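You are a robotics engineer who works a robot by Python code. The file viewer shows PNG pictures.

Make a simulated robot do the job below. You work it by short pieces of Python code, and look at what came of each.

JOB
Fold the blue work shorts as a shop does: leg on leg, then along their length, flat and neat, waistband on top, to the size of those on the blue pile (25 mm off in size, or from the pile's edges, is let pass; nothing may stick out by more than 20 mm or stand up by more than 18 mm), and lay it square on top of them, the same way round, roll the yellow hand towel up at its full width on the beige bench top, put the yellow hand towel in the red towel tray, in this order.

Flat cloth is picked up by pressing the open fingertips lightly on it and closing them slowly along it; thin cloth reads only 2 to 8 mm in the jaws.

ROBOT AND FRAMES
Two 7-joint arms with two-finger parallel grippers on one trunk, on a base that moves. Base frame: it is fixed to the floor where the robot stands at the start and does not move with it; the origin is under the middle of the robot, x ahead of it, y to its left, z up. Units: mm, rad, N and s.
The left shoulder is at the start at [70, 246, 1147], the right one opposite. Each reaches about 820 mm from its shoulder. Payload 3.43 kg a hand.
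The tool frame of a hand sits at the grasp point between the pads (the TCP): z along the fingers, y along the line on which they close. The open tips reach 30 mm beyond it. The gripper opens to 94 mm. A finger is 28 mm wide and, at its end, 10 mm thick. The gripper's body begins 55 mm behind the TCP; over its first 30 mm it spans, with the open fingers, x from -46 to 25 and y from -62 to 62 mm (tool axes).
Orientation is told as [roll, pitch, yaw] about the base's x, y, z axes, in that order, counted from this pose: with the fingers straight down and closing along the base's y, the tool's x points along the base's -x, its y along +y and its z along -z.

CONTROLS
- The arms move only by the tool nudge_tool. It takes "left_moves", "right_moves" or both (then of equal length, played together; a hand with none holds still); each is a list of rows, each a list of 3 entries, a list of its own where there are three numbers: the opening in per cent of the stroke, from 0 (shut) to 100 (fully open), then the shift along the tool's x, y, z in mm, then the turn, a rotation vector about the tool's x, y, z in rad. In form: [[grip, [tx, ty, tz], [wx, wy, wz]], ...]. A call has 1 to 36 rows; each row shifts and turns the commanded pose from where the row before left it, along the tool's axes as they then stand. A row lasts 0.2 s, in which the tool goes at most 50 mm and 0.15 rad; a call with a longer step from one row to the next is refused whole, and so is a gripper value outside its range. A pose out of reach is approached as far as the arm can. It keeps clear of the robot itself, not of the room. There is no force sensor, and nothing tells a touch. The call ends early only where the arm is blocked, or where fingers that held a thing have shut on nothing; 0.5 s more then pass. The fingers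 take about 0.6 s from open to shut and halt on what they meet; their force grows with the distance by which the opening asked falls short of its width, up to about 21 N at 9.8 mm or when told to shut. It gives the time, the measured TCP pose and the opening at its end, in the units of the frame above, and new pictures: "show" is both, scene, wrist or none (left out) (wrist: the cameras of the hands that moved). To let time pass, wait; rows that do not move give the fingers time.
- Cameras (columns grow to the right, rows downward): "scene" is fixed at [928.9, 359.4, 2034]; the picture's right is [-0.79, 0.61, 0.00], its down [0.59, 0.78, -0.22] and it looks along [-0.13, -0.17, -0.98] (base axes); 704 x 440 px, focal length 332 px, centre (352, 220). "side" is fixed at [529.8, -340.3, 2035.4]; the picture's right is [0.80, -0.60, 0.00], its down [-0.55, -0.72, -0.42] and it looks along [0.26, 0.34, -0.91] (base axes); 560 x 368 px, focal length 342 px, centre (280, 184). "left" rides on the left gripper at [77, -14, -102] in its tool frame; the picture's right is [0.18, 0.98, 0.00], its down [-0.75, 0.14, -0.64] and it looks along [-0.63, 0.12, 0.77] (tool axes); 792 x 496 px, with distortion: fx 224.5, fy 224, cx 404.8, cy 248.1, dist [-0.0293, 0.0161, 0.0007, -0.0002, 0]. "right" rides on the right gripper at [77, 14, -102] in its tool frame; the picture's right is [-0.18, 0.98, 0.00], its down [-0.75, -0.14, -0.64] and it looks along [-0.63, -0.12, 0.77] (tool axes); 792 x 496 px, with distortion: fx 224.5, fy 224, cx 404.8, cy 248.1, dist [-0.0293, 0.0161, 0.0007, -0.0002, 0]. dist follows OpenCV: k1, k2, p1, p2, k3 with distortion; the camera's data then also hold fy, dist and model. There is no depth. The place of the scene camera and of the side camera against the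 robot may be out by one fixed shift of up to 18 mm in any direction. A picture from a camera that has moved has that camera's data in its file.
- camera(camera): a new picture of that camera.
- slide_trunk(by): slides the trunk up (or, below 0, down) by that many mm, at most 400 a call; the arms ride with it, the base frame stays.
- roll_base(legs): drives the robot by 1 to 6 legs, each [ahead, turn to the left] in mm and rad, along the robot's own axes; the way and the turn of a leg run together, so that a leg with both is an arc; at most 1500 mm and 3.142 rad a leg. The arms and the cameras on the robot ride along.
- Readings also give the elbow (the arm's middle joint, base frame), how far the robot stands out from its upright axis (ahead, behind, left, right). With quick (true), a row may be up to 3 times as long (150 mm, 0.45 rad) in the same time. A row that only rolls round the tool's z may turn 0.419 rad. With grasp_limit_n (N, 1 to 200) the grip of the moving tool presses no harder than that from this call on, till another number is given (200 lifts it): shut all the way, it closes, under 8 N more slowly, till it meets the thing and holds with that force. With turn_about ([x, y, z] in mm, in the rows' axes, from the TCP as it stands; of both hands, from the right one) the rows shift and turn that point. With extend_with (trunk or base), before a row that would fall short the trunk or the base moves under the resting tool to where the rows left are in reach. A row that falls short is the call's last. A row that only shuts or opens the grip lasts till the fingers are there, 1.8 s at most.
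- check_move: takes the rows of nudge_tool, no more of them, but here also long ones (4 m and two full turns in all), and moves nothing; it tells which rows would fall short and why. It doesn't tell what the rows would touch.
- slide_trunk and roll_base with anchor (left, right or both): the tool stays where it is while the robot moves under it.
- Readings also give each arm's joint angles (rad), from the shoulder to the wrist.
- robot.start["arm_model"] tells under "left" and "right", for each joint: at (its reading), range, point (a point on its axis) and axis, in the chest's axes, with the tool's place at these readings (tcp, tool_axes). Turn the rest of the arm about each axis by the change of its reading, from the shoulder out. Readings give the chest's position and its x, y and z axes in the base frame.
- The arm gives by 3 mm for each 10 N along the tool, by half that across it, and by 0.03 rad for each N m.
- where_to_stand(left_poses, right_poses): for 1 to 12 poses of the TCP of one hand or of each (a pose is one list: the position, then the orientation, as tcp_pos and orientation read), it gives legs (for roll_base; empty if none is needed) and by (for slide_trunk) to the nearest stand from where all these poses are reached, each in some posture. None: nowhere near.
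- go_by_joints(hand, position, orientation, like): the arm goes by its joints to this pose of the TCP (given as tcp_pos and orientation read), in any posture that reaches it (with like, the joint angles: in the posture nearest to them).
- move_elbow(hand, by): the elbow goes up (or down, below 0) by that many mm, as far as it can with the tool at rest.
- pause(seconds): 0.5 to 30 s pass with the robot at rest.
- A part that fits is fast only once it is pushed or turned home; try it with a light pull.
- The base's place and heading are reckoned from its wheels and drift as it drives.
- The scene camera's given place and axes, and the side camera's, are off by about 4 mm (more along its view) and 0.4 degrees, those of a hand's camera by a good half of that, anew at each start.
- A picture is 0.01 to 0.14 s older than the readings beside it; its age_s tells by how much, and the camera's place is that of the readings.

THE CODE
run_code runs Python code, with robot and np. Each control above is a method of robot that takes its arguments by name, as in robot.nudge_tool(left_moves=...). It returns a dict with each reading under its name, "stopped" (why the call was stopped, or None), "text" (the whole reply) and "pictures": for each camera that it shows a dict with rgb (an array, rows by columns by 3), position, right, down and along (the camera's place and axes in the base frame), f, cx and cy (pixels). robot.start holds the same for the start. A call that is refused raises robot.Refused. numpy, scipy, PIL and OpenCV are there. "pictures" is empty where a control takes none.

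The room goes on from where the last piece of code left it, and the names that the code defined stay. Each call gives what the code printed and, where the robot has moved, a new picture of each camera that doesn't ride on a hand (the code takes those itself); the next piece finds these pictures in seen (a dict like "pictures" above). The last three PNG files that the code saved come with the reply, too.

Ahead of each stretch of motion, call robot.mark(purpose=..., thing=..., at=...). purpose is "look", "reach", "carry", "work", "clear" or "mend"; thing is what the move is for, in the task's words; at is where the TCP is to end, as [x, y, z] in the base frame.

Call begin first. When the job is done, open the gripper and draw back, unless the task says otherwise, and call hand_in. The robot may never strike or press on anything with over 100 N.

Request:
begin()

```text
The code runs in /workdir/runs/start0.
time_s: 0.0
left_tcp_pos: [417.2, 288.2, 1058.9]
left_orientation: [0.0, 0.0, 0.0]
left_width: 94.1
left_joint angles: [2.958, -0.271, -0.255, 2.1, 0.679, -1.126, -0.127]
left_elbow: [150.0, 176.0, 1418.0]
right_tcp_pos: [346.5, -94.2, 1109.0]
right_orientation: [0.0, -0.002, -0.002]
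right_width: 94.1
right_joint angles: [2.541, 0.658, 1.119, 2.154, 1.806, 1.655, -2.393]
right_elbow: [219.0, -402.0, 1342.0]
trunk travel left (down, up): [-727.0, 113.0]
robot x, y, heading: [4.2, 1.0, 0.001]
stands out: [470.0, 270.0, 350.0, 480.0]
chest position: [0.1, -0.0, 1146.9]
chest axes: [[1.0, 0.0, -0.0001], [0.0, 1.0, 0.0], [0.0001, 0.0, 1.0]]
at 0 s; pictures: scene, side
```

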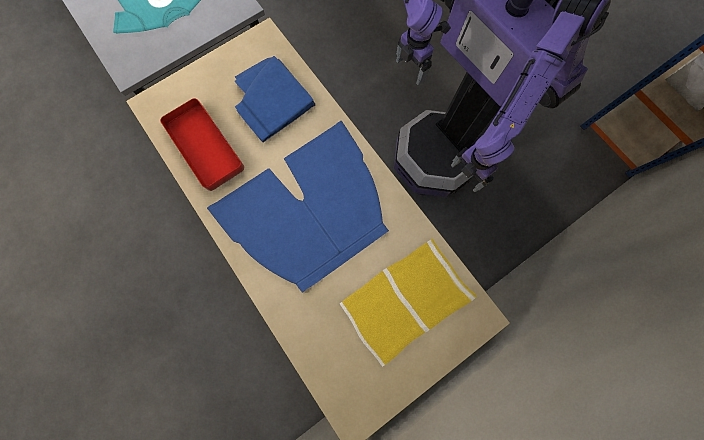

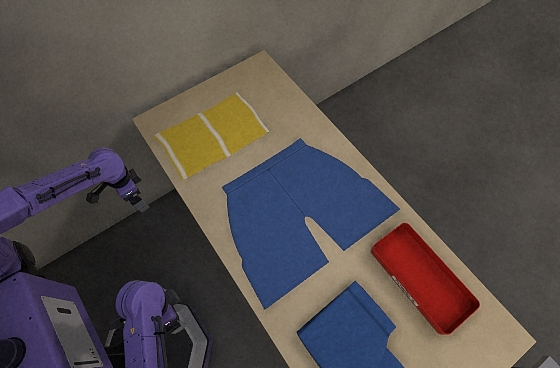

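```python
import numpy as np, cv2
from PIL import Image
s=robot.start
print(s.keys())
for k,v in s.items():
    if k not in('pictures','text'): print(k,v)
for k,p in s['pictures'].items():
    print(k,{a:b for a,b in p.items() if a!='rgb'})
    Image.fromarray(p['rgb']).resize((p['rgb'].shape[1]*2,p['rgb'].shape[0]*2),Image.LANCZOS).save(f'{k}0.png')
```

```text
dict_keys(['stopped', 'text', 'time_s', 'left_tcp_pos', 'left_orientation', 'left_width', 'left_joint angles', 'left_elbow', 'right_tcp_pos', 'right_orientation', 'right_width', 'right_joint angles', 'right_elbow', 'trunk travel left (down, up)', 'robot x, y, heading', 'stands out', 'chest position', 'chest axes', 'pictures', 'arm_model'])
stopped None
time_s 0.0
left_tcp_pos [417.2, 288.2, 1058.9]
left_orientation [0.0, 0.0, 0.0]
left_width 94.1
left_joint angles [2.958, -0.271, -0.255, 2.1, 0.679, -1.126, -0.127]
left_elbow [150.0, 176.0, 1418.0]
right_tcp_pos [346.5, -94.2, 1109.0]
right_orientation [0.0, -0.002, -0.002]
right_width 94.1
right_joint angles [2.541, 0.658, 1.119, 2.154, 1.806, 1.655, -2.393]
right_elbow [219.0, -402.0, 1342.0]
trunk travel left (down, up) [-727.0, 113.0]
robot x, y, heading [4.2, 1.0, 0.001]
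stands out [470.0, 270.0, 350.0, 480.0]
chest position [0.1, -0.0, 1146.9]
chest axes [[1.0, 0.0, -0.0001], [0.0, 1.0, 0.0], [0.0001, 0.0, 1.0]]
arm_model {'left': {'at': [2.95816, -0.26983, -0.25447, 2.09876, 0.67928, -1.12609, -0.12706], 'range': [[-1.15192, 2.96706], [-0.40143, 2.56563], [-2.56563, 2.56563], [0.03491, 2.51327], [-2.86234, 2.86234], [-2.86234, 2.86234], [-3.00197, 3.00197]], 'point': [[69.9, 177.1, 0.1], [69.9, 246.3, 0.1], [85.1, 223.1, 82.4], [149.4, 176.3, 271.2], [247.9, 209.9, 232.5], [417.1, 288.1, 102.2], [417.1, 288.2, 47.2]], 'axis': [[0.0, -1.0, 0.0], [-0.9832, 0.0, 0.1824], [-0.1758, 0.2665, -0.9477], [-0.2005, 0.9328, 0.2995], [-0.744, -0.3439, 0.5729], [0.1097, -0.8592, 0.4998], [0.0004, -0.0004, 1.0]], 'slides': [False, False, False, False, False, False, False], 'tcp': [417.0, 288.2, -87.8], 'tool_axes': [[-1.0, 0.0003, 0.0004], [0.0003, 1.0, 0.0004], [-0.0004, 0.0004, -1.0]]}, 'right': {'at': [2.54102, 0.65764, 1.11911, 2.15461, 1.80729, 1.65422, -2.39215], 'range': [[-1.15192, 2.96706], [-0.40143, 2.56563], [-2.56563, 2.56563], [0.03491, 2.51327], [-2.86234, 2.86234], [-2.86234, 2.86234], [-3.00197, 3.00197]], 'point': [[69.9, -177.1, 0.1], [69.9, -246.3, 0.1], [108.7, -299.4, 56.8], [219.2, -402.1, 195.3], [274.8, -305.9, 194.8], [346.1, -94.2, 152.3], [346.1, -94.2, 97.3]], 'axis': [[0.0, -1.0, 0.0], [0.8251, 0.0, -0.565], [0.4472, -0.6112, 0.6531], [-0.5916, 0.3455, 0.7284], [0.3133, 0.931, -0.1872], [-0.5887, 0.6346, -0.5007], [0.0011, 0.0002, -1.0]], 'slides': [False, False, False, False, False, False, False], 'tcp': [346.3, -94.1, -37.7], 'tool_axes': [[-1.0, 0.001, -0.0011], [0.001, 1.0, 0.0002], [0.0011, 0.0002, -1.0]]}}
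scene {'position': array([ 928.9,  359.4, 2034. ]), 'right': array([-0.7949,  0.6068,  0.    ]), 'down': array([ 0.5923,  0.7759, -0.217 ]), 'along': array([-0.1316, -0.1725, -0.9762]), 'f': 332.3, 'cx': 352.0, 'cy': 220.0, 'age_s': 0.094}
right {'position': array([ 269.9,  -80.5, 1210.2]), 'right': array([0.1856, 0.9826, 0.0012]), 'down': array([ 0.7537, -0.1431,  0.6415]), 'along': array([ 0.6305, -0.1182, -0.7671]), 'f': 224.5, 'cx': 404.8, 'cy': 248.1, 'fy': 224.0, 'dist': array([-0.0293,  0.0161,  0.0007, -0.0002,  0.    ]), 'model': 'radial', 'age_s': 0.017}
left {'position': array([ 340.5,  275. , 1161.2]), 'right': array([-0.1835,  0.9831,  0.0021]), 'down': array([0.7551, 0.1395, 0.6406]), 'along': array([ 0.6295,  0.1191, -0.7679]), 'f': 224.5, 'cx': 404.8, 'cy': 248.1, 'fy': 224.0, 'dist': array([-0.0293,  0.0161,  0.0007, -0.0002,  0.    ]), 'model': 'radial', 'age_s': 0.021}
side {'position': array([ 529.8, -340.3, 2035.4]), 'right': array([ 0.7981, -0.6026,  0.    ]), 'down': array([-0.5456, -0.7226, -0.4244]), 'along': array([ 0.2557,  0.3387, -0.9055]), 'f': 341.6, 'cx': 280.0, 'cy': 184.0, 'age_s': 0.069}
at 0 s; pictures: right0.png, left0.png, side0.png
```

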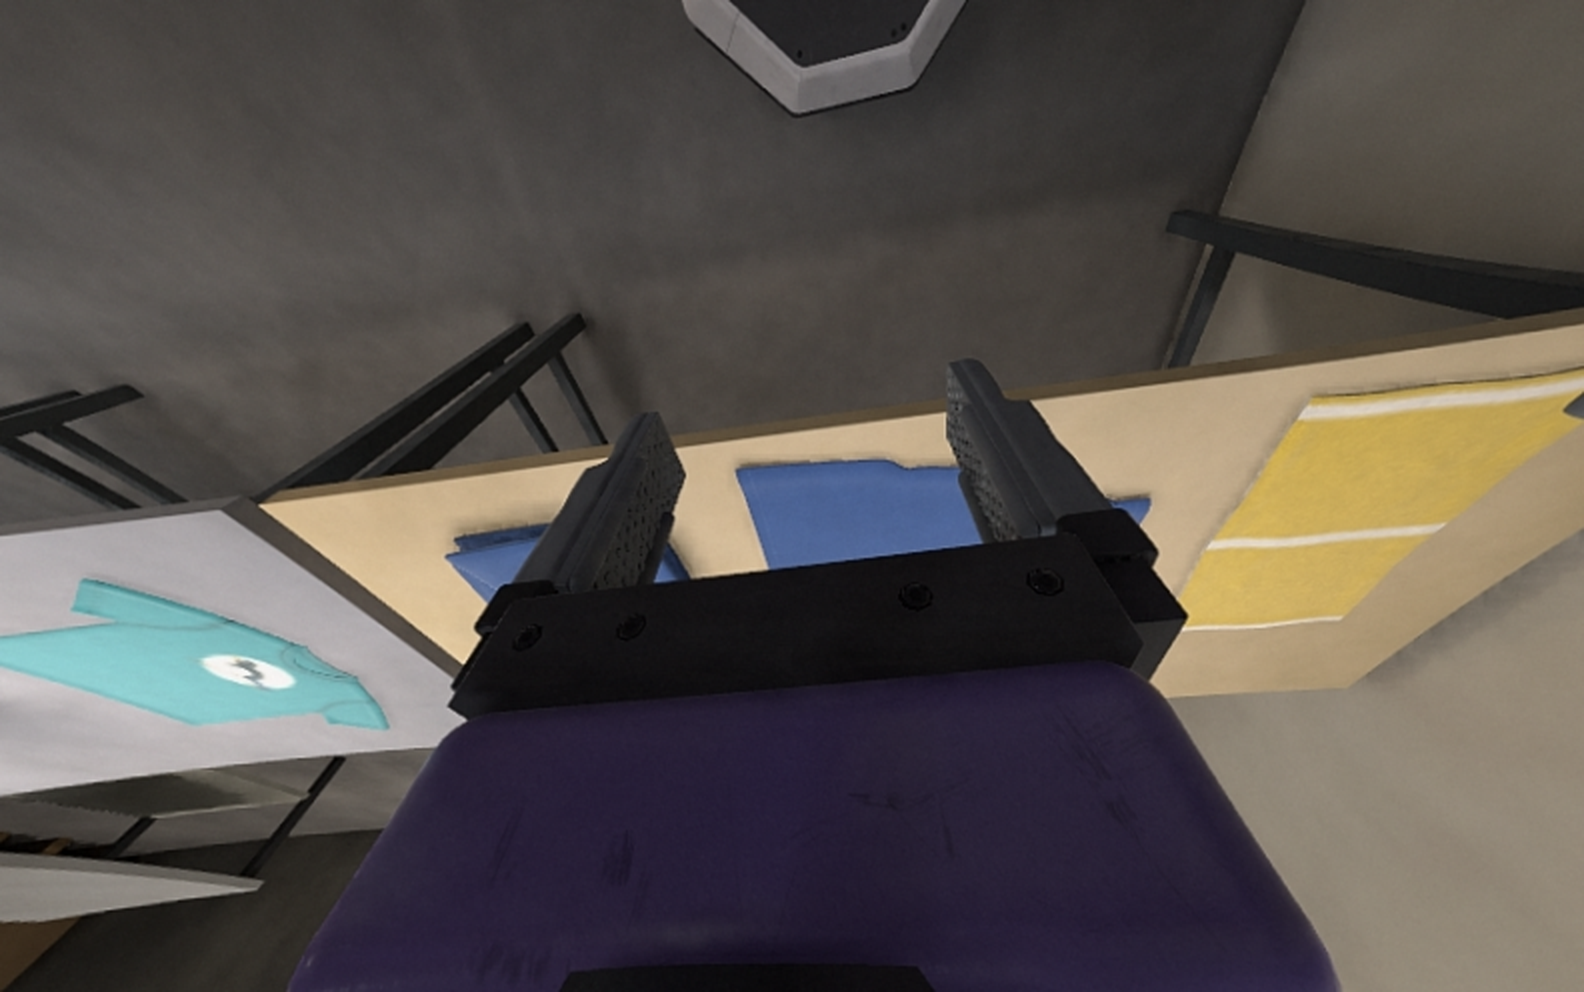

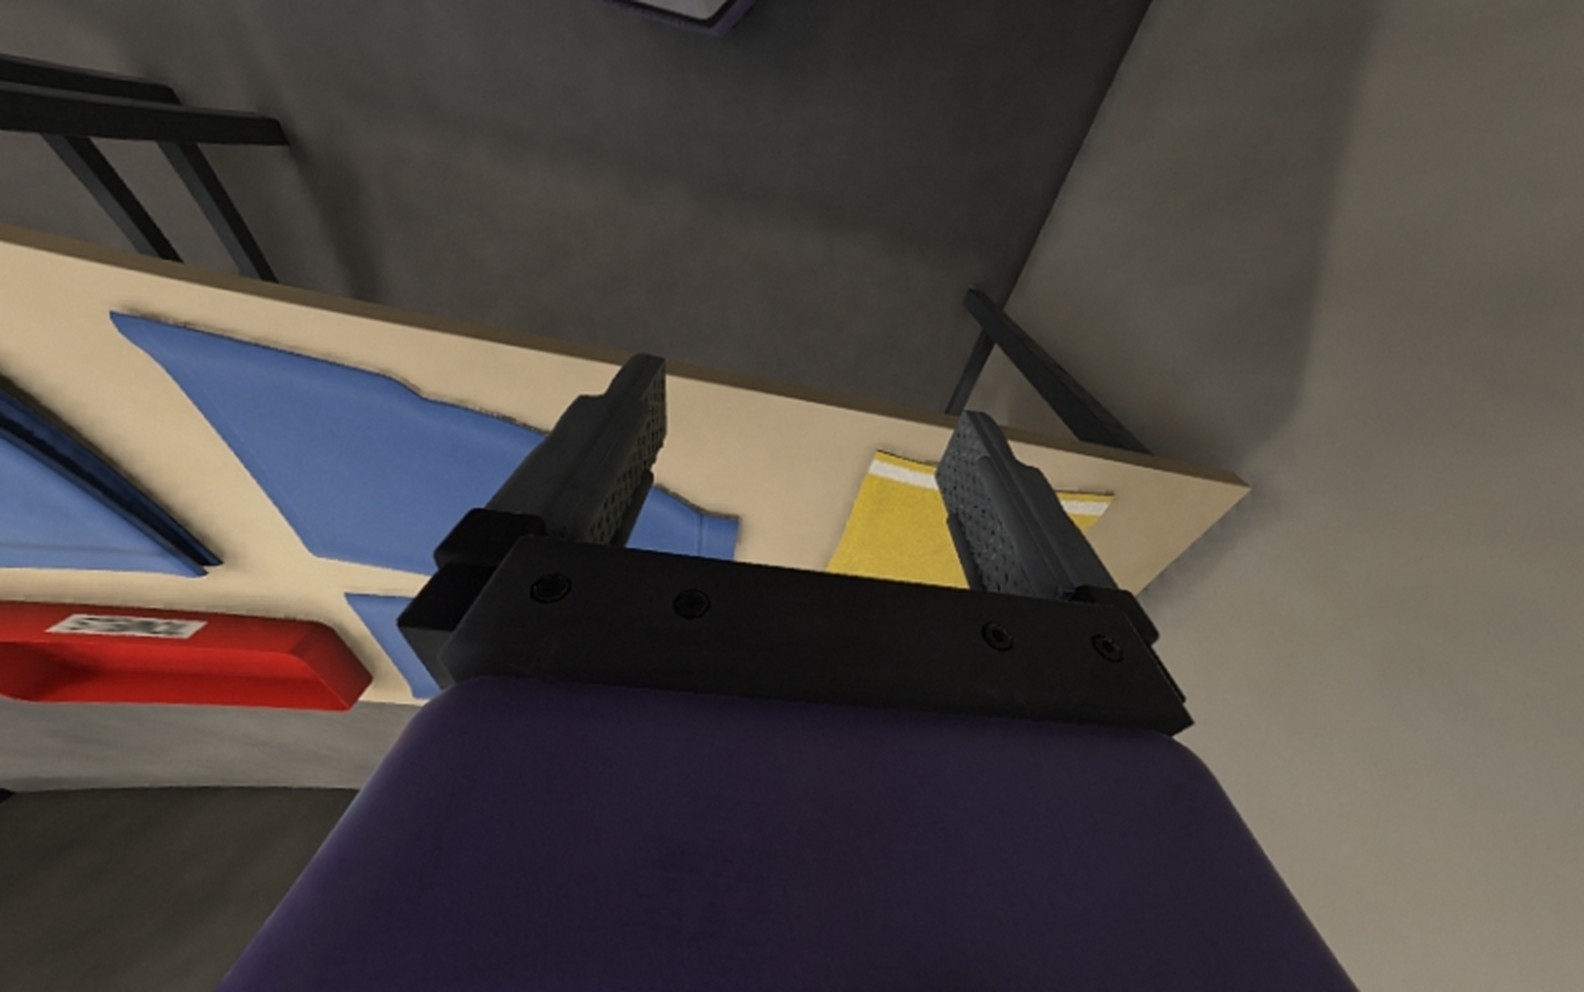

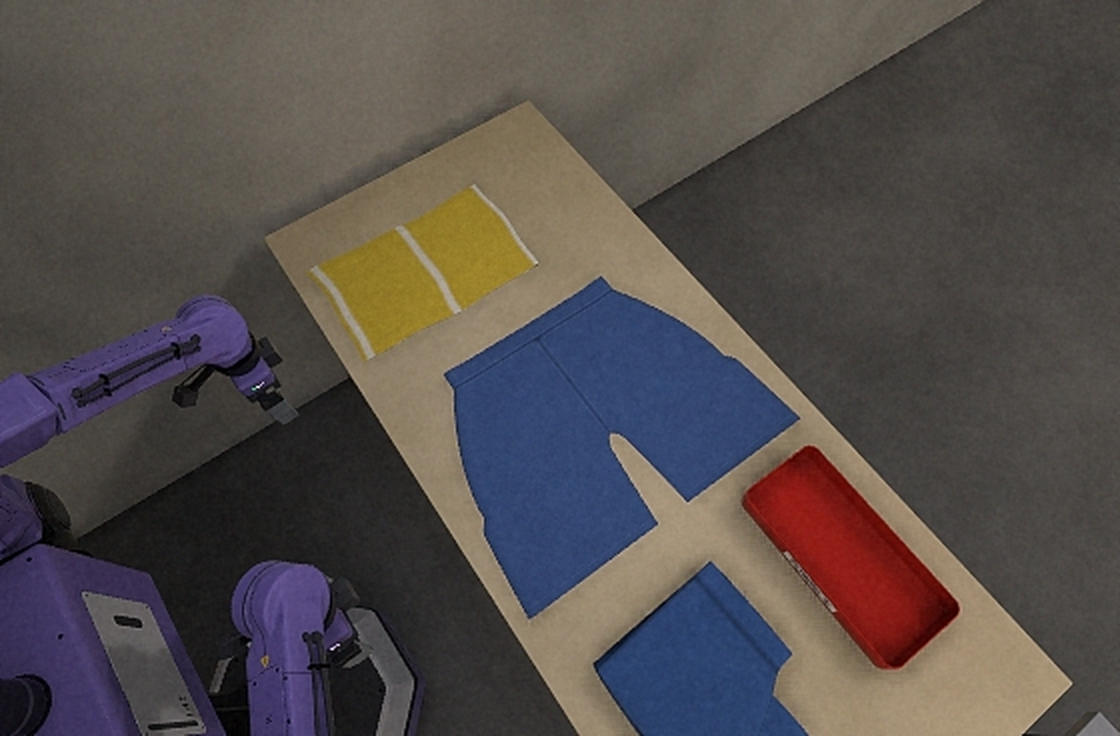

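```python
def ray(p,u,v):
    f=p['f']; fy=p.get('fy',f)
    if 'dist' in p:
        K=np.array([[f,0,p['cx']],[0,fy,p['cy']],[0,0,1.]])
        x,y=cv2.undistortPoints(np.array([[[u,v]]],float),K,np.array(p['dist'],float))[0,0]
    else: x=(u-p['cx'])/f; y=(v-p['cy'])/fy
    d=x*np.array(p['right'])+y*np.array(p['down'])+np.array(p['along'])
    return np.array(p['position'],float),d/np.linalg.norm(d)
def onz(p,u,v,z):
    o,d=ray(p,u,v); return o+d*(z-o[2])/d[2]
def proj(p,P):
    P=np.asarray(P,float); q=P-np.array(p['position'])
    a=q@np.array(p['along']); x=q@np.array(p['right'])/a; y=q@np.array(p['down'])/a
    f=p['f']; fy=p.get('fy',f)
    if 'dist' in p:
        k1,k2,p1,p2,k3=p['dist']; r2=x*x+y*y; g=1+k1*r2+k2*r2*r2+k3*r2**3
        x,y=x*g+2*p1*x*y+p2*(r2+2*x*x), y*g+p1*(r2+2*y*y)+2*p2*x*y
    u=f*x+p['cx']; v=fy*y+p['cy']
    u=np.where(a>1,u,-1e4)
    return np.stack([u,v],-1)
def tri(obs):
    A=np.zeros((3,3));b=np.zeros(3);R=[]
    for p,u,v in obs:
        o,d=ray(p,u,v);M=np.eye(3)-np.outer(d,d);A+=M;b+=M@o;R.append((o,M))
    X=np.linalg.solve(A,b)
    return X,[round(float(np.linalg.norm(M@(X-o))),1) for o,M in R]
P0=s['pictures']
sc,sd,lf,rt=P0['scene'],P0['side'],P0['left'],P0['right']
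def crop(p,box,k,name,grid=True):
    u0,v0,u1,v1=box
    im=cv2.resize(p['rgb'][v0:v1,u0:u1],None,fx=k,fy=k,interpolation=cv2.INTER_CUBIC)
    im=im.copy()
    if grid:
        for u in range((u0//20+1)*20,u1,20):
            x=int((u-u0+.5)*k);cv2.line(im,(x,0),(x,8),(255,255,255),1);cv2.putText(im,str(u),(x-12,20),0,.35,(255,255,255),1)
        for v in range((v0//20+1)*20,v1,20):
            y=int((v-v0+.5)*k);cv2.line(im,(0,y),(8,y),(255,255,255),1);cv2.putText(im,str(v),(10,y+4),0,.35,(255,255,255),1)
    Image.fromarray(im).save(name)
np.set_printoptions(precision=1,suppress=True)
print(tri([(sc,510,323),(sd,132.5,119),(lf,625,243.5)]))
print(tri([(sc,510,323),(sd,132.5,119)]))
print(tri([(sc,126.5,101),(sd,536,342)]))
print('hem near',tri([(sc,342,121),(sd,264.5,309),(lf,55,156),(rt,368,234)]))
print('hem near',tri([(sc,342,121),(sd,264.5,309)]),tri([(lf,55,156),(rt,368,234)]))
print('waist near',tri([(sc,388.5,230),(sd,222,188),(lf,369.5,258.5),(rt,575,249)]),tri([(lf,369.5,258.5),(rt,575,249)]))
print('towel',tri([(sc,430,240),(sd,184,179.5),(lf,438,225),(rt,655,198.5)]),tri([(lf,438,225),(rt,655,198.5)]))
crop(sc,(120,10,420,300),4,'a.png')
```

```text
(array([545.2, 780.3, 793.8]), [4.3, 11.4, 7.3])
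(array([546.4, 780.8, 787. ]), [7.7, 7.7])
(array([1205.6, -843.3,  786.5]), [5.9, 5.9])
hem near (array([ 548.8, -217.2,  803.4]), [7.6, 6.5, 2.9, 0.7])
hem near (array([ 547.6, -218.1,  793.1]), [6.3, 6.3]) (array([ 546.9, -215.7,  807.3]), [1.2, 1.2])
waist near (array([681. , 255.5, 800.5]), [4.4, 9.0, 5.4, 4.2]) (array([684.2, 260.5, 798.8]), [2.5, 2.5])
towel (array([576.6, 382.2, 791.9]), [3.0, 9.1, 5.2, 4.8]) (array([573.4, 385.1, 794.8]), [2.0, 2.0])
at 0 s; pictures: a.png
```

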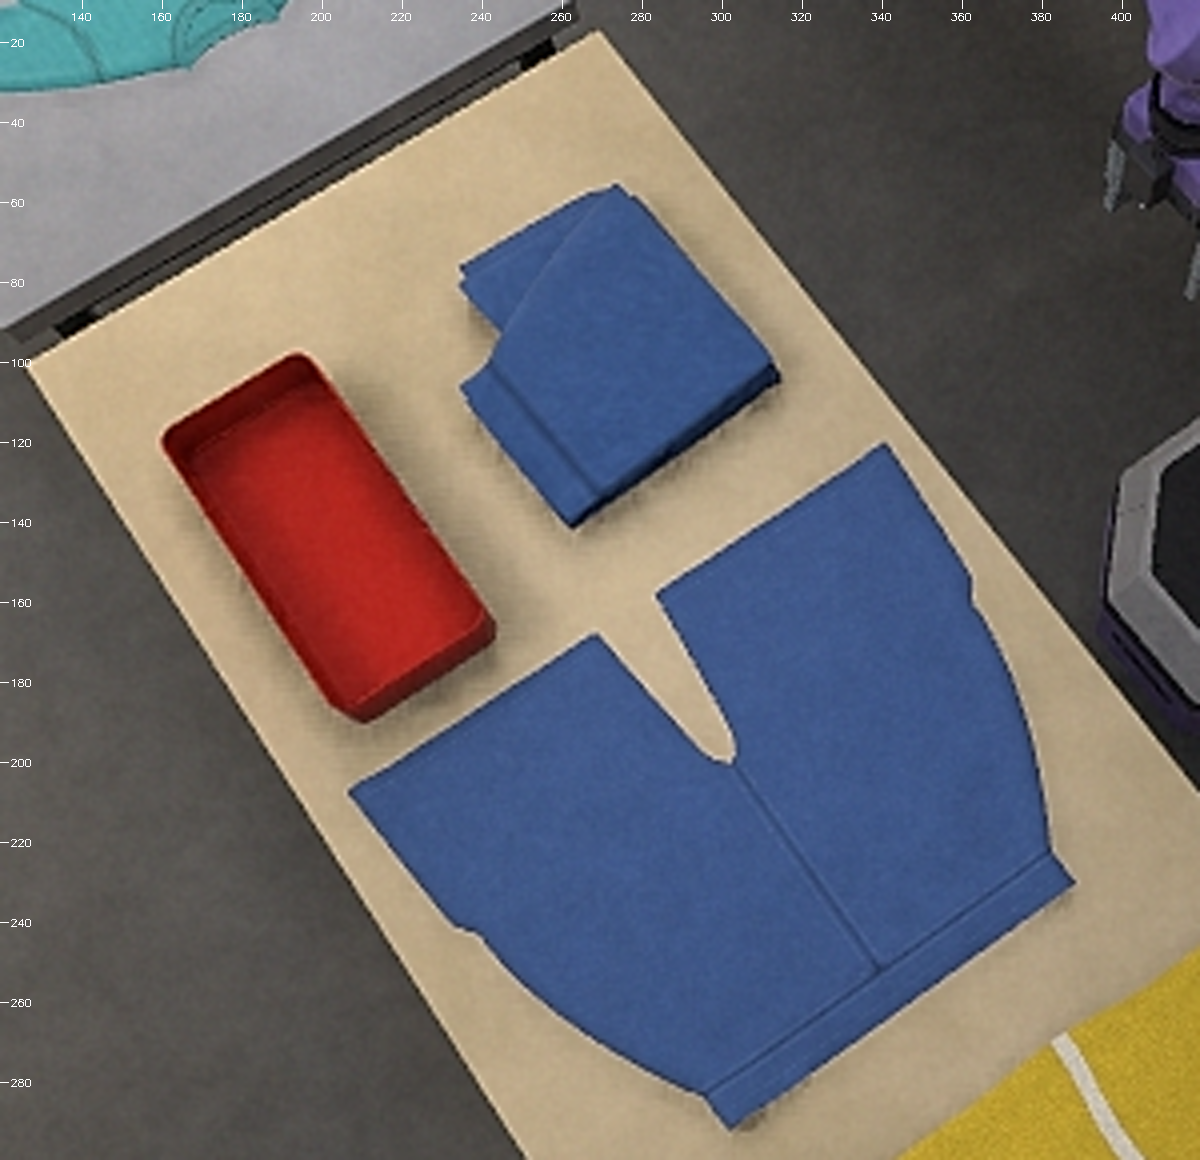

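```python
def ortho(p,z,xr=(450,1280),yr=(-900,820),k=1.0,grid=50,name=None,pts=None):
    # picture: up = +x, left = +y
    xs=np.arange(xr[1],xr[0],-1/k); ys=np.arange(yr[1],yr[0],-1/k)
    X,Y=np.meshgrid(xs,ys,indexing='ij')
    uv=proj(p,np.stack([X,Y,np.full_like(X,z)],-1)).astype(np.float32)
    im=cv2.remap(p['rgb'],uv[...,0],uv[...,1],cv2.INTER_CUBIC)
    raw=im.copy()
    if grid:
        ov=im.copy()
        for x in range(int(np.ceil(xr[0]/grid))*grid,xr[1],grid):
            r=int((xr[1]-x)*k);cv2.line(ov,(0,r),(im.shape[1],r),(255,255,255),1)
        for y in range(int(np.ceil(yr[0]/grid))*grid,yr[1],grid):
            c=int((yr[1]-y)*k);cv2.line(ov,(c,0),(c,im.shape[0]),(255,255,255),1)
        im=cv2.addWeighted(im,.8,ov,.2,0)
        for x in range(int(np.ceil(xr[0]/grid))*grid,xr[1],grid):
            r=int((xr[1]-x)*k);cv2.putText(im,str(x),(2,r-2),0,.4,(255,255,255),1)
        for y in range(int(np.ceil(yr[0]/grid))*grid,yr[1],grid):
            c=int((yr[1]-y)*k);cv2.putText(im,str(y),(c-14,12),0,.4,(255,255,255),1)
    if pts is not None:
        for q in pts: cv2.circle(im,(int((yr[1]-q[1])*k),int((xr[1]-q[0])*k)),3,(255,0,255),-1)
    if name: Image.fromarray(im).save(name)
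    return raw
_=ortho(sc,797,k=.9,name='a.png');_=ortho(sd,797,k=.9,name='b.png')
```

```text
at 0 s; pictures: a.png, b.png
```

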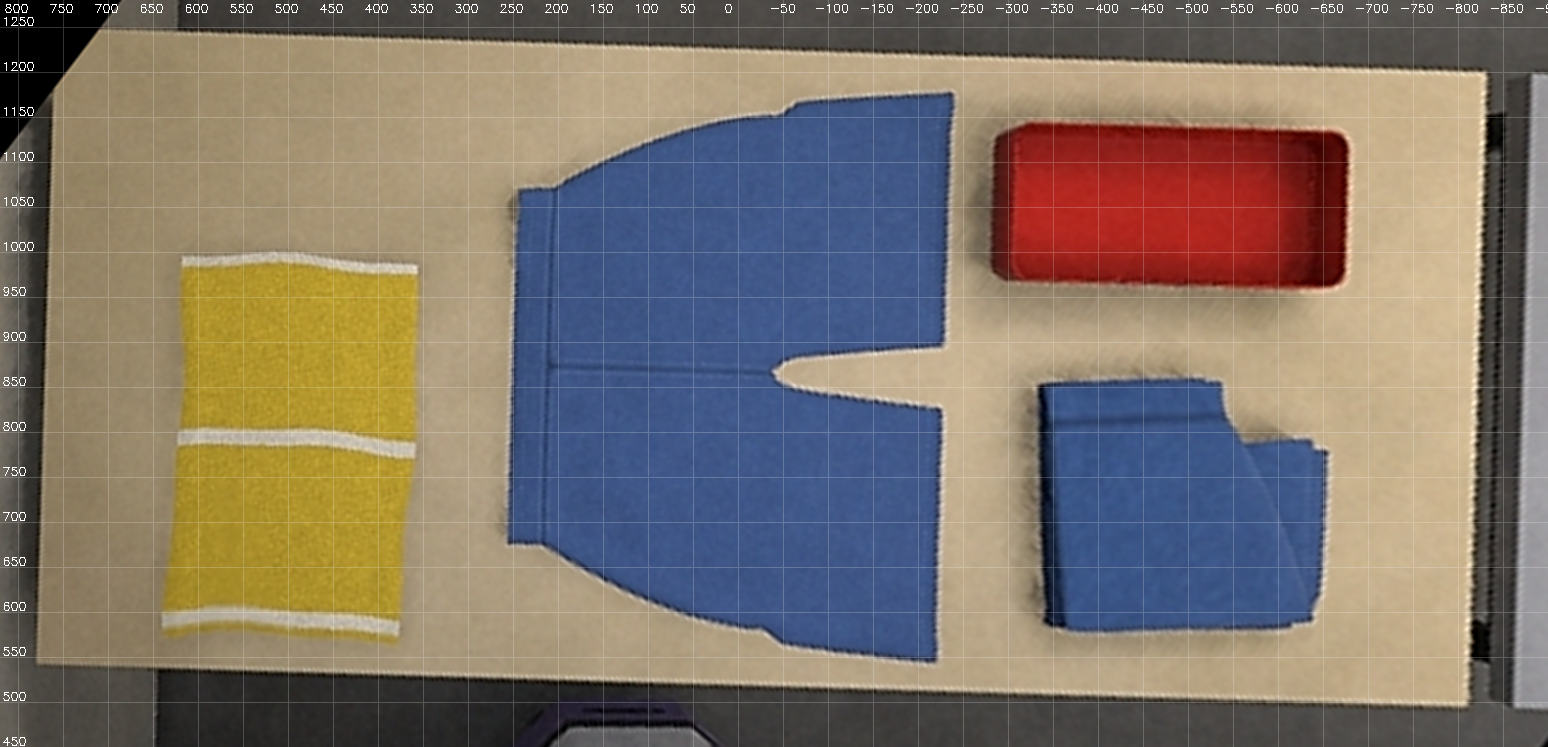

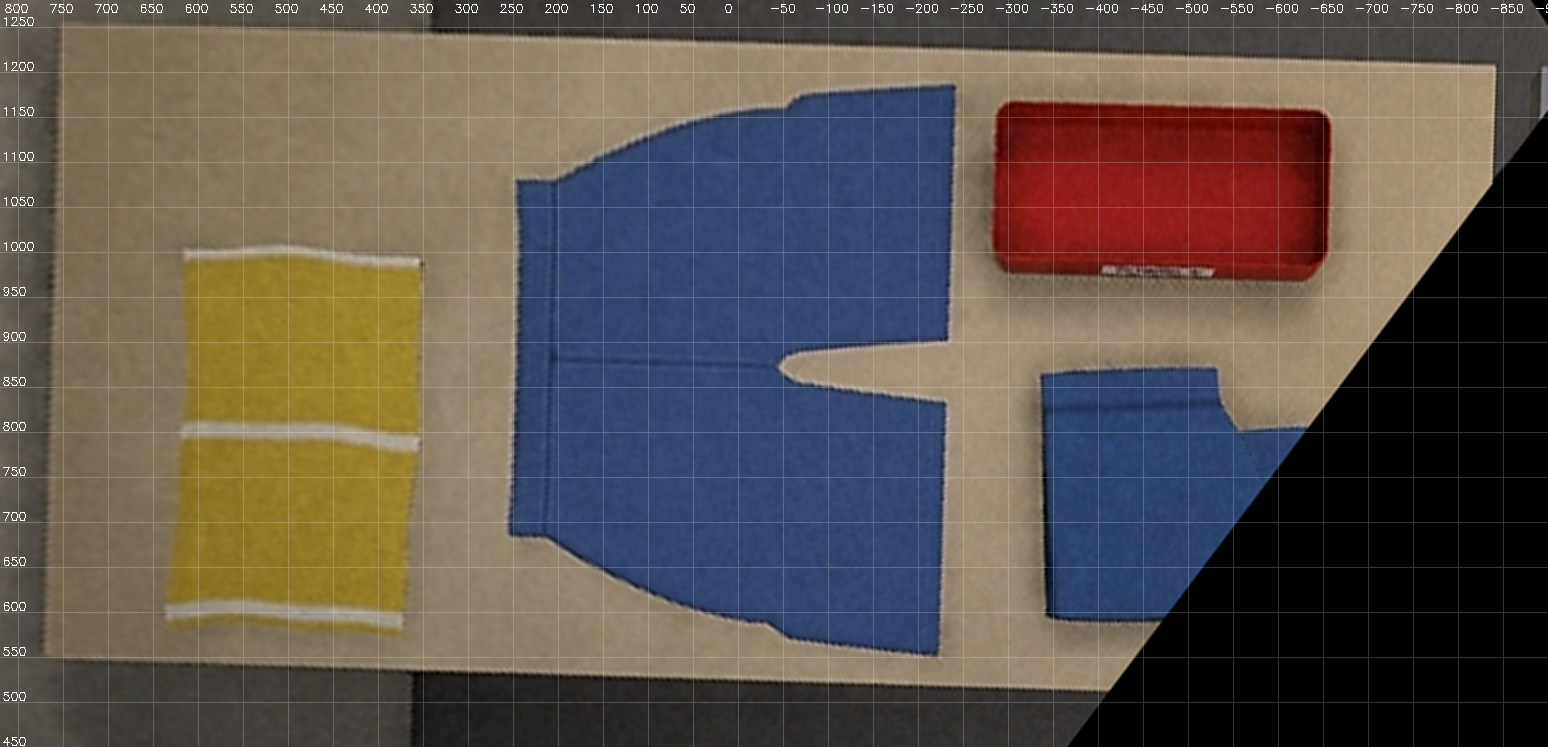

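```python
crop(sc,(380,0,640,210),5,'a.png')
crop(sd,(0,130,260,368),5,'b.png')
_=ortho(sc,822,xr=(530,930),yr=(-700,-280),k=2.5,name='c.png')
for pitch in (0,-0.3,-0.5,-0.7):
    r=robot.where_to_stand(left_poses=[[1060,230,830,0,pitch,0],[700,235,830,0,pitch,0]],right_poses=[[1160,-215,830,0,pitch,0],[570,-205,830,0,pitch,0]])
    print(pitch,r['text'] if isinstance(r,dict) else r)
```

```text
0 legs: None
by: None
-0.3 legs: [[525.0, 0.0], [0.0, 0.262]]
by: 100.0
-0.5 legs: [[525.0, 0.0], [0.0, 0.262]]
by: 100.0
-0.7 legs: [[525.0, 0.0], [0.0, 0.262]]
by: 100.0
at 0 s; pictures: scene, side, a.png, b.png, c.png
```

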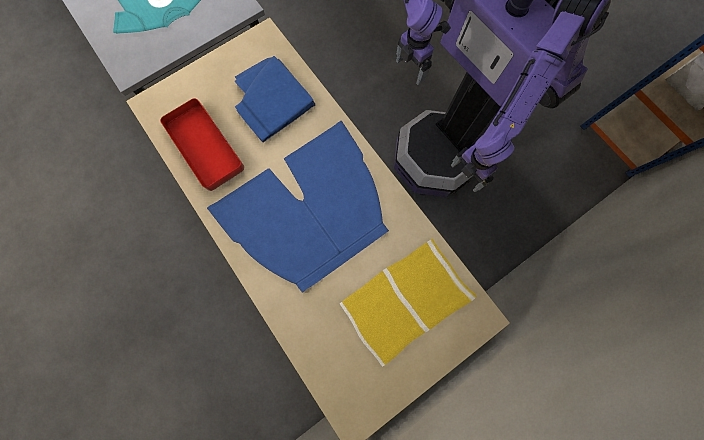

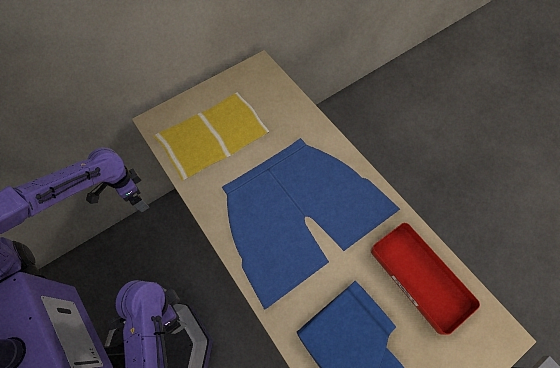

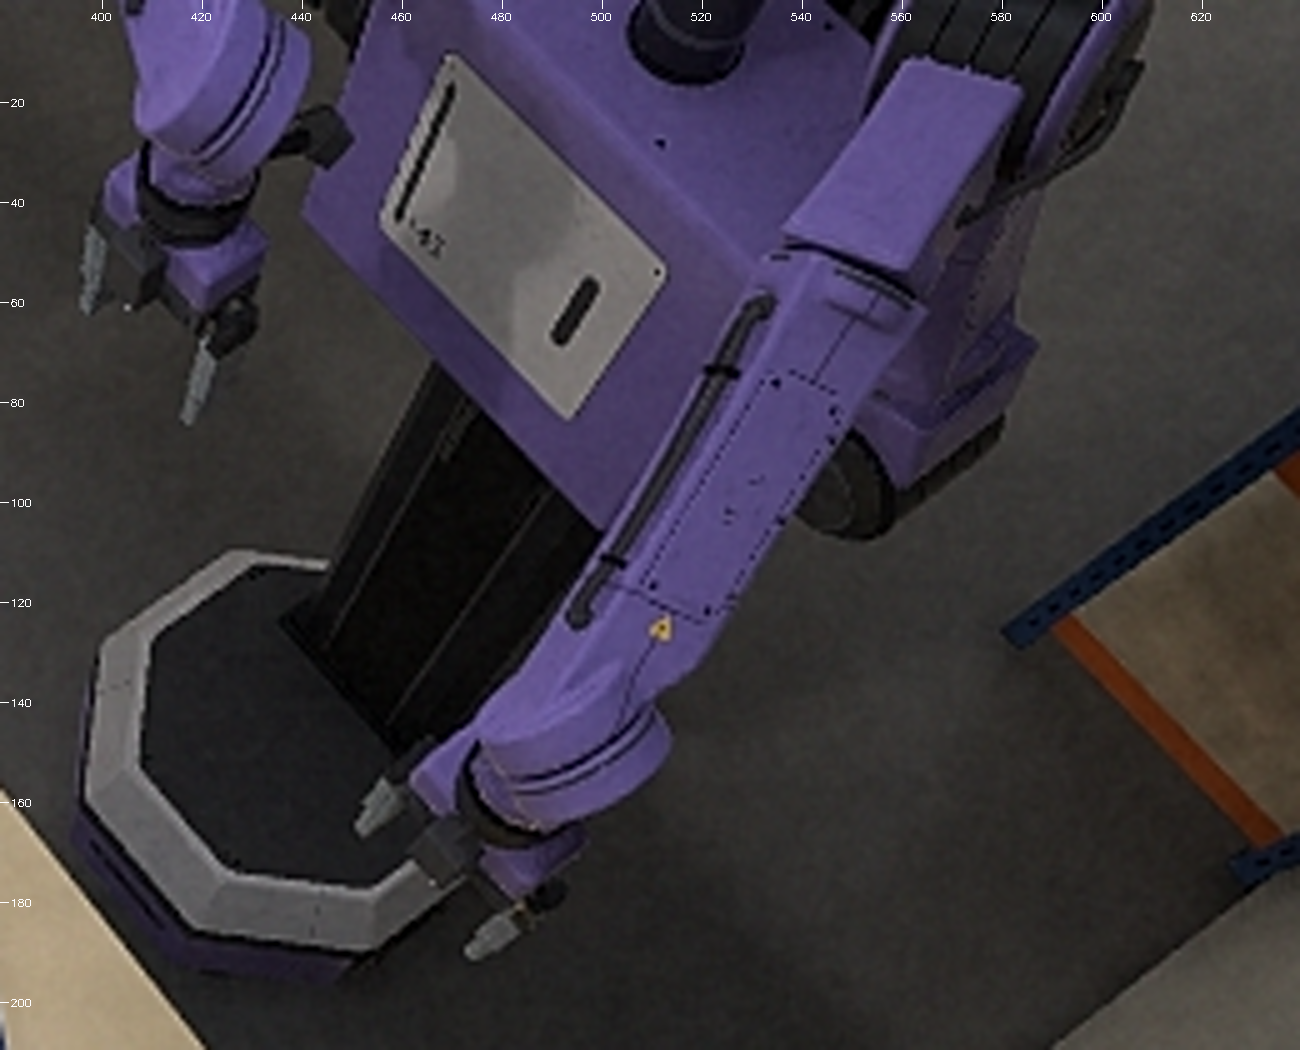

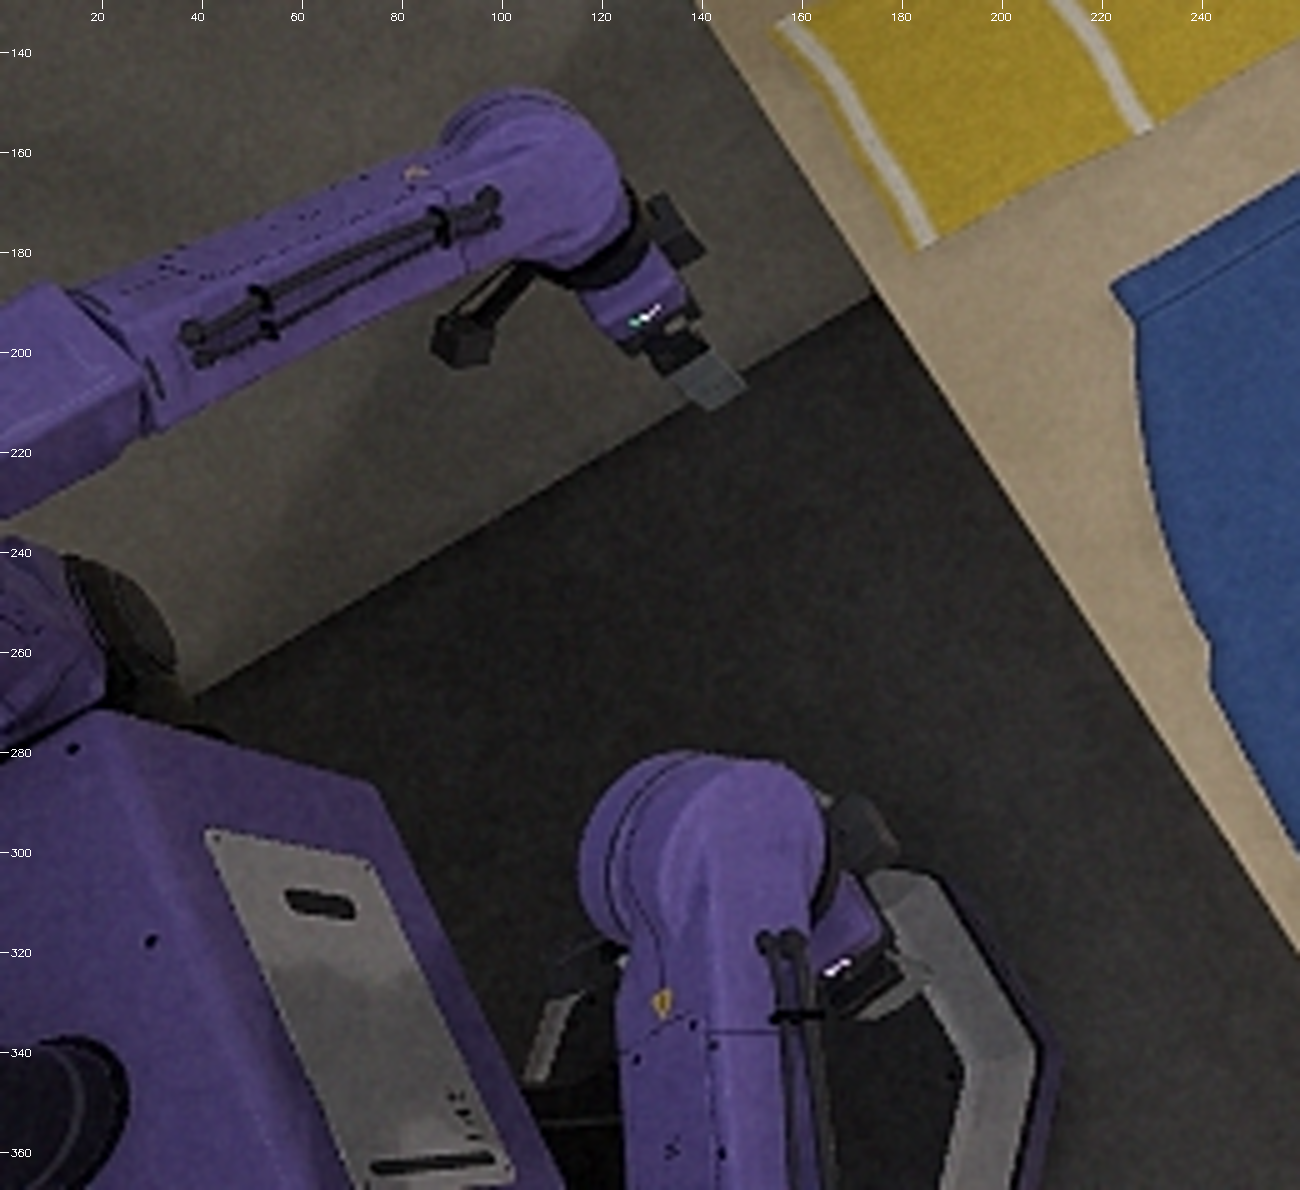

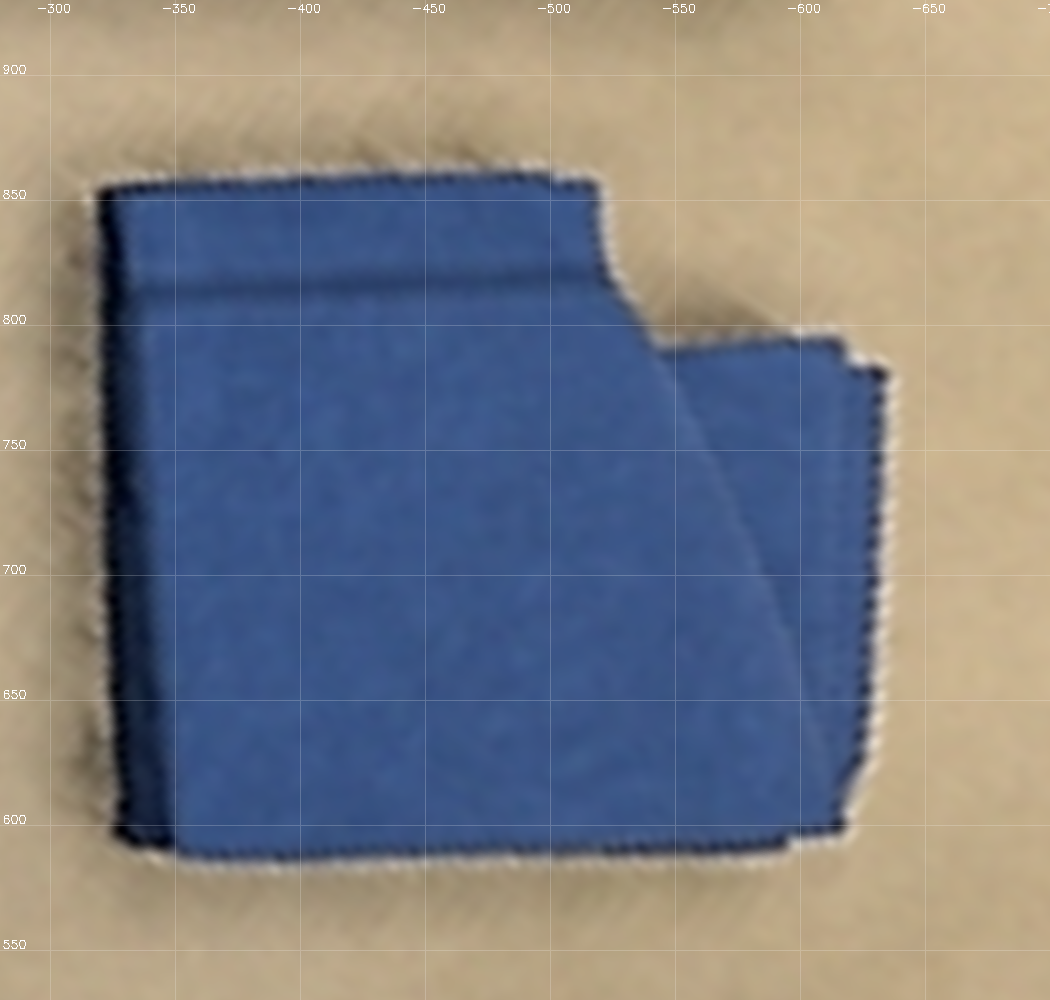

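```python
print('plate TL',tri([(sc,513,54),(sd,41,295.5)]))
print('plate BL',tri([(sc,493,83.5),(sd,74,301.5)]))
print('plate BR',tri([(sc,455.5,44),(sd,103,364)]))
def ony(p,u,v,y):
    o,d=ray(p,u,v); return o+d*(y-o[1])/d[1]
def onx(p,u,v,x):
    o,d=ray(p,u,v); return o+d*(x-o[0])/d[0]
for w in (120,140,160,170,180): print(w,ony(sc,440.5,42,-w),ony(sd,74.5,287,w))
print('base front', tri([(sc,396.5,160),(sd,207,339)]),tri([(sc,419,186),(sd,186,305)]),tri([(sc,419,186),(sd,207,339)]))
for z in (200,250,300,350): print(z,onz(sc,436,124,z),onz(sc,459,149,z), onz(sc,396.5,160,z),onz(sc,419,186,z))
for y in (-60,-80,-100): print(ony(sc,466,72,y),ony(sc,443,118,y))
print(robot.check_move.__doc__)
print([a for a in dir(robot) if not a.startswith('_')])
```

```text
plate TL (array([ 129.5,   94.9, 1174.8]), [4.1, 4.1])
plate BL (array([ 131.9,   94.5, 1034.5]), [4.8, 4.8])
plate BR (array([ 131.5,  -98.7, 1036.4]), [4.6, 4.6])
120 [ 186.4 -120.  1067.4] [ 159.4  120.  1051.2]
140 [ 155.4 -140.  1027.1] [ 143.3  140.  1008.4]
160 [ 124.5 -160.   986.8] [127.2 160.  965.7]
170 [ 109.  -170.   966.6] [119.2 170.  944.3]
180 [  93.5 -180.   946.4] [111.1 180.  922.9]
base front (array([ 250.3, -101.3,  177.7]), [5.4, 5.4]) (array([246. , 102.9, 168.6]), [6.8, 6.8]) (array([ 131.2,    1.4, -283.7]), [71.4, 71.4])
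200 [ -82.2 -129.   200. ] [-85.1  77.6 200. ] [253.7 -93.4 200. ] [251.3 110.4 200. ]
250 [ -54.7 -115.7  250. ] [-57.5  85.2 250. ] [272.1 -81.  250. ] [269.8 117.2 250. ]
300 [ -27.1 -102.4  300. ] [-29.8  92.9 300. ] [290.5 -68.7 300. ] [288.2 123.9 300. ]
350 [  0.5 -89.  350. ] [ -2.2 100.6 350. ] [308.9 -56.4 350. ] [306.7 130.7 350. ]
[ 24.7 -60.  843.7] [ 17.9 -60.  473.7]
[-18.4 -80.  786.9] [-25.6 -80.  399.3]
[ -61.5 -100.   730.1] [ -69.  -100.   324.9]
None
['Refused', 'start']
at 0 s; pictures: none, as the robot has not moved
```

```python
from scipy.spatial.transform import Rotation as Rot, Slerp
from scipy.optimize import least_squares
R0=np.diag([-1.,1,-1])
def Rof(o): return Rot.from_euler('xyz',o).as_matrix()@R0
def oof(R): return Rot.from_matrix(R@R0).as_euler('xyz')
def rv(v): return Rot.from_rotvec(v).as_matrix()
AM=s['arm_model']
def fk(h,q,full=False):
    m=AM[h];R=np.eye(3);t=np.zeros(3);pts=[]
    for i in range(7):
        a=np.array(m['axis'][i]);a=a/np.linalg.norm(a);p=np.array(m['point'][i])
        pts.append(R@p+t)
        Ri=rv(a*(q[i]-m['at'][i]));ti=p-Ri@p
        t=R@ti+t;R=R@Ri
    P=R@np.array(m['tcp'])+t;RR=R@np.array(m['tool_axes']).T
    return (P,RR,pts) if full else (P,RR)
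def ik(h,P,R,q0,chest,head=0,w=.02):
    Rc=rv([0,0,head]);P=Rc.T@(np.array(P)-chest);R=Rc.T@R
    lo,hi=np.array(AM[h]['range']).T
    def f(q):
        p,r=fk(h,q);return np.r_[(p-P)/100,Rot.from_matrix(r.T@R).as_rotvec(),w*(q-q0)]
    r=least_squares(f,np.clip(q0,lo+.011,hi-.011),bounds=(lo+.01,hi-.01))
    return r.x,np.linalg.norm(r.fun[:3])*100,np.linalg.norm(r.fun[3:6])
np.set_printoptions(precision=2,suppress=True,linewidth=170)
def Rt(yaw,tilt=(0,0,0)): return rv(tilt)@Rof([0,0,yaw])
for h,far,L,y in (('left',1055,178,225),('right',1160,292,-218)):
  for yaw in (np.pi/2,-np.pi/2):
    q=np.array(s[h+'_joint angles']);print(h,yaw)
    p0=np.array(s[h+'_tcp_pos'])+[505,0,0];xc=far-L
    for a in np.linspace(0,1,8):
        q,e,er=ik(h,p0*(1-a)+a*np.array([far,y,827]),Rt(yaw*a),q,np.array([510,0,1147.]))
    print(' grasp',q,round(e,1),round(er,3))
    for th in np.linspace(0,np.pi/2,5):
        q,e,er=ik(h,[xc+L*np.cos(th),y,827+L*np.sin(th)],Rt(yaw,(0,-th*.4,0)),q,np.array([510,0,1147.]))
    print(' top',q,round(e,1),round(er,3))
    for b in np.linspace(510,170,6):
        q,e,er=ik(h,[xc,y,827+L],Rt(yaw,(0,-.63,0)),q,np.array([b,0,1147.]))
    print(' back',q,round(e,1),round(er,3))
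    for th in np.linspace(np.pi/2,np.pi,6):
        q,e,er=ik(h,[xc+L*np.cos(th),y,827+L*np.sin(th)],Rt(yaw,(0,-.63-(th-np.pi/2)*.15,0)),q,np.array([170,0,1147.]))
    print(' end',q,round(e,1),round(er,3),fk(h,q,True)[2][3])
for yl,yr in ((1,1),(-1,1),(1,-1),(-1,-1)):
    r=robot.where_to_stand(left_poses=[[1055,225,827,0,0,yl*1.57]],right_poses=[[1160,-218,827,0,0,yr*1.57]]);print(yl,yr,r['text'].replace('\n',' '))
```

```text
left 1.5707963267948966
 grasp [ 2.08 -0.39 -0.32  1.53  0.97 -0.84  1.36] 0.0 0.0
 top [ 2.96 -0.39 -0.26  2.5   1.65 -0.9   0.39] 25.9 0.391
 back [ 2.26  0.26  0.38  1.35  2.03  0.56 -1.04] 0.0 0.001
 end [ 2.17 -0.39 -0.21  2.03  2.85 -0.75 -0.57] 3.9 0.208 [308.92 141.59 129.03]
left -1.5707963267948966
 grasp [ 2.13 -0.06 -0.    1.53  0.24 -0.7  -1.39] 0.0 0.0
 top [ 2.96  0.78  0.33  2.5  -1.11 -1.04 -0.08] 15.9 0.298
 back [ 2.11  0.49  0.74  1.35 -1.22 -0.81 -0.53] 0.0 0.0
 end [ 1.81  0.85  0.67  2.07 -2.66 -1.07  0.72] 0.0 0.0 [274.72 451.54  25.46]
right 1.5707963267948966
 grasp [ 1.75 -0.27 -0.47  0.84  0.94 -1.2  -1.42] 0.1 0.003
 top [ 2.96 -0.39 -0.64  2.46  1.91 -1.73 -2.67] 39.4 0.744
 back [ 2.47 -0.34 -0.33  1.31  0.9  -0.77 -1.72] 0.0 0.0
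 end [ 2.16 -0.2   0.07  2.43 -0.25  1.34 -1.83] 0.0 0.001 [ 322.59 -188.08  132.11]
right -1.5707963267948966
 grasp [ 1.64  0.3   0.86  0.83  1.76  1.33 -1.56] 0.0 0.0
 top [ 2.88  1.2   0.87  2.5   1.28  1.72 -0.91] 8.2 0.154
 back [ 2.16  0.57  1.02  1.31  1.37  1.18 -1.18] 0.0 0.0
 end [ 1.73  1.04  0.59  2.43 -0.45  1.41  0.04] 0.0 0.001 [ 231.98 -487.96    0.59]
1 1 legs: [[525.0, 0.0], [0.0, 0.262]] by: -100.0
-1 1 legs: [[525.0, 0.0], [0.0, 0.262]] by: -100.0
1 -1 legs: [[525.0, 0.0], [0.0, 0.262]] by: -100.0
-1 -1 legs: [[525.0, 0.0], [0.0, 0.262]] by: -100.0
at 0 s; pictures: scene, side
```

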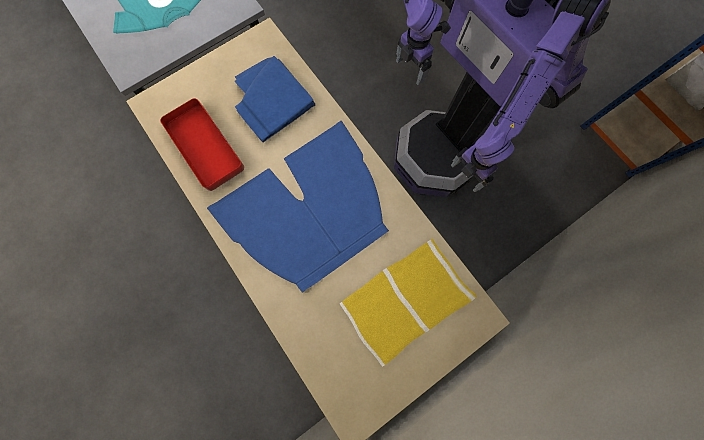

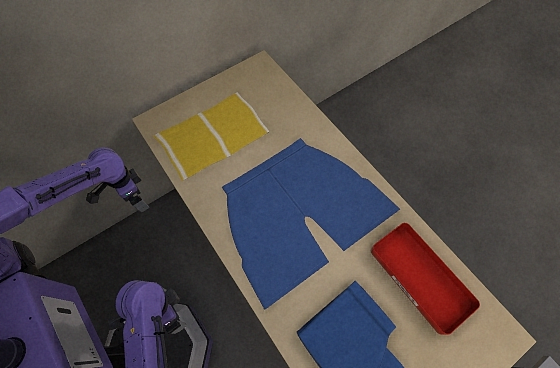

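```python
def snap(c,n=1):
    ps=[robot.camera(camera=c)['pictures'][c] for _ in range(n)]
    p=dict(ps[-1]);p['rgb']=np.clip(np.mean([q['rgb'].astype(float) for q in ps],0)+.5,0,255).astype(np.uint8);return p
S0={c:snap(c,4) for c in('scene','side','left','right')}
robot.mark(purpose="reach",thing="blue work shorts",at=[922,288,1059])
r=robot.roll_base(legs=[[505,0]])
print(r['text'])
last=r
H1={c:snap(c,2) for c in('left','right')}
for c in H1: Image.fromarray(H1[c]['rgb']).resize((1584,992),Image.LANCZOS).save(c+'.png')
```

```text
time_s: 3.4
left_tcp_pos: [925.9, 285.9, 1058.5]
left_orientation: [0.0, 0.002, 0.0]
left_width: 94.1
left_joint angles: [2.958, -0.271, -0.255, 2.1, 0.679, -1.126, -0.127]
left_elbow: [657.0, 174.0, 1418.0]
right_tcp_pos: [855.5, -96.5, 1108.7]
right_orientation: [0.0, 0.0, 0.0]
right_width: 94.1
right_joint angles: [2.541, 0.658, 1.119, 2.155, 1.806, 1.655, -2.393]
right_elbow: [728.0, -405.0, 1342.0]
trunk travel left (down, up): [-727.0, 113.0]
robot x, y, heading: [511.5, -2.2, -0.005]
stands out: [470.0, 270.0, 350.0, 480.0]
chest position: [509.1, -2.6, 1146.9]
chest axes: [[1.0, 0.0008, -0.001], [-0.0008, 1.0, 0.0], [0.001, 0.0, 1.0]]
at 3 s; pictures: scene, side, left.png, right.png
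```

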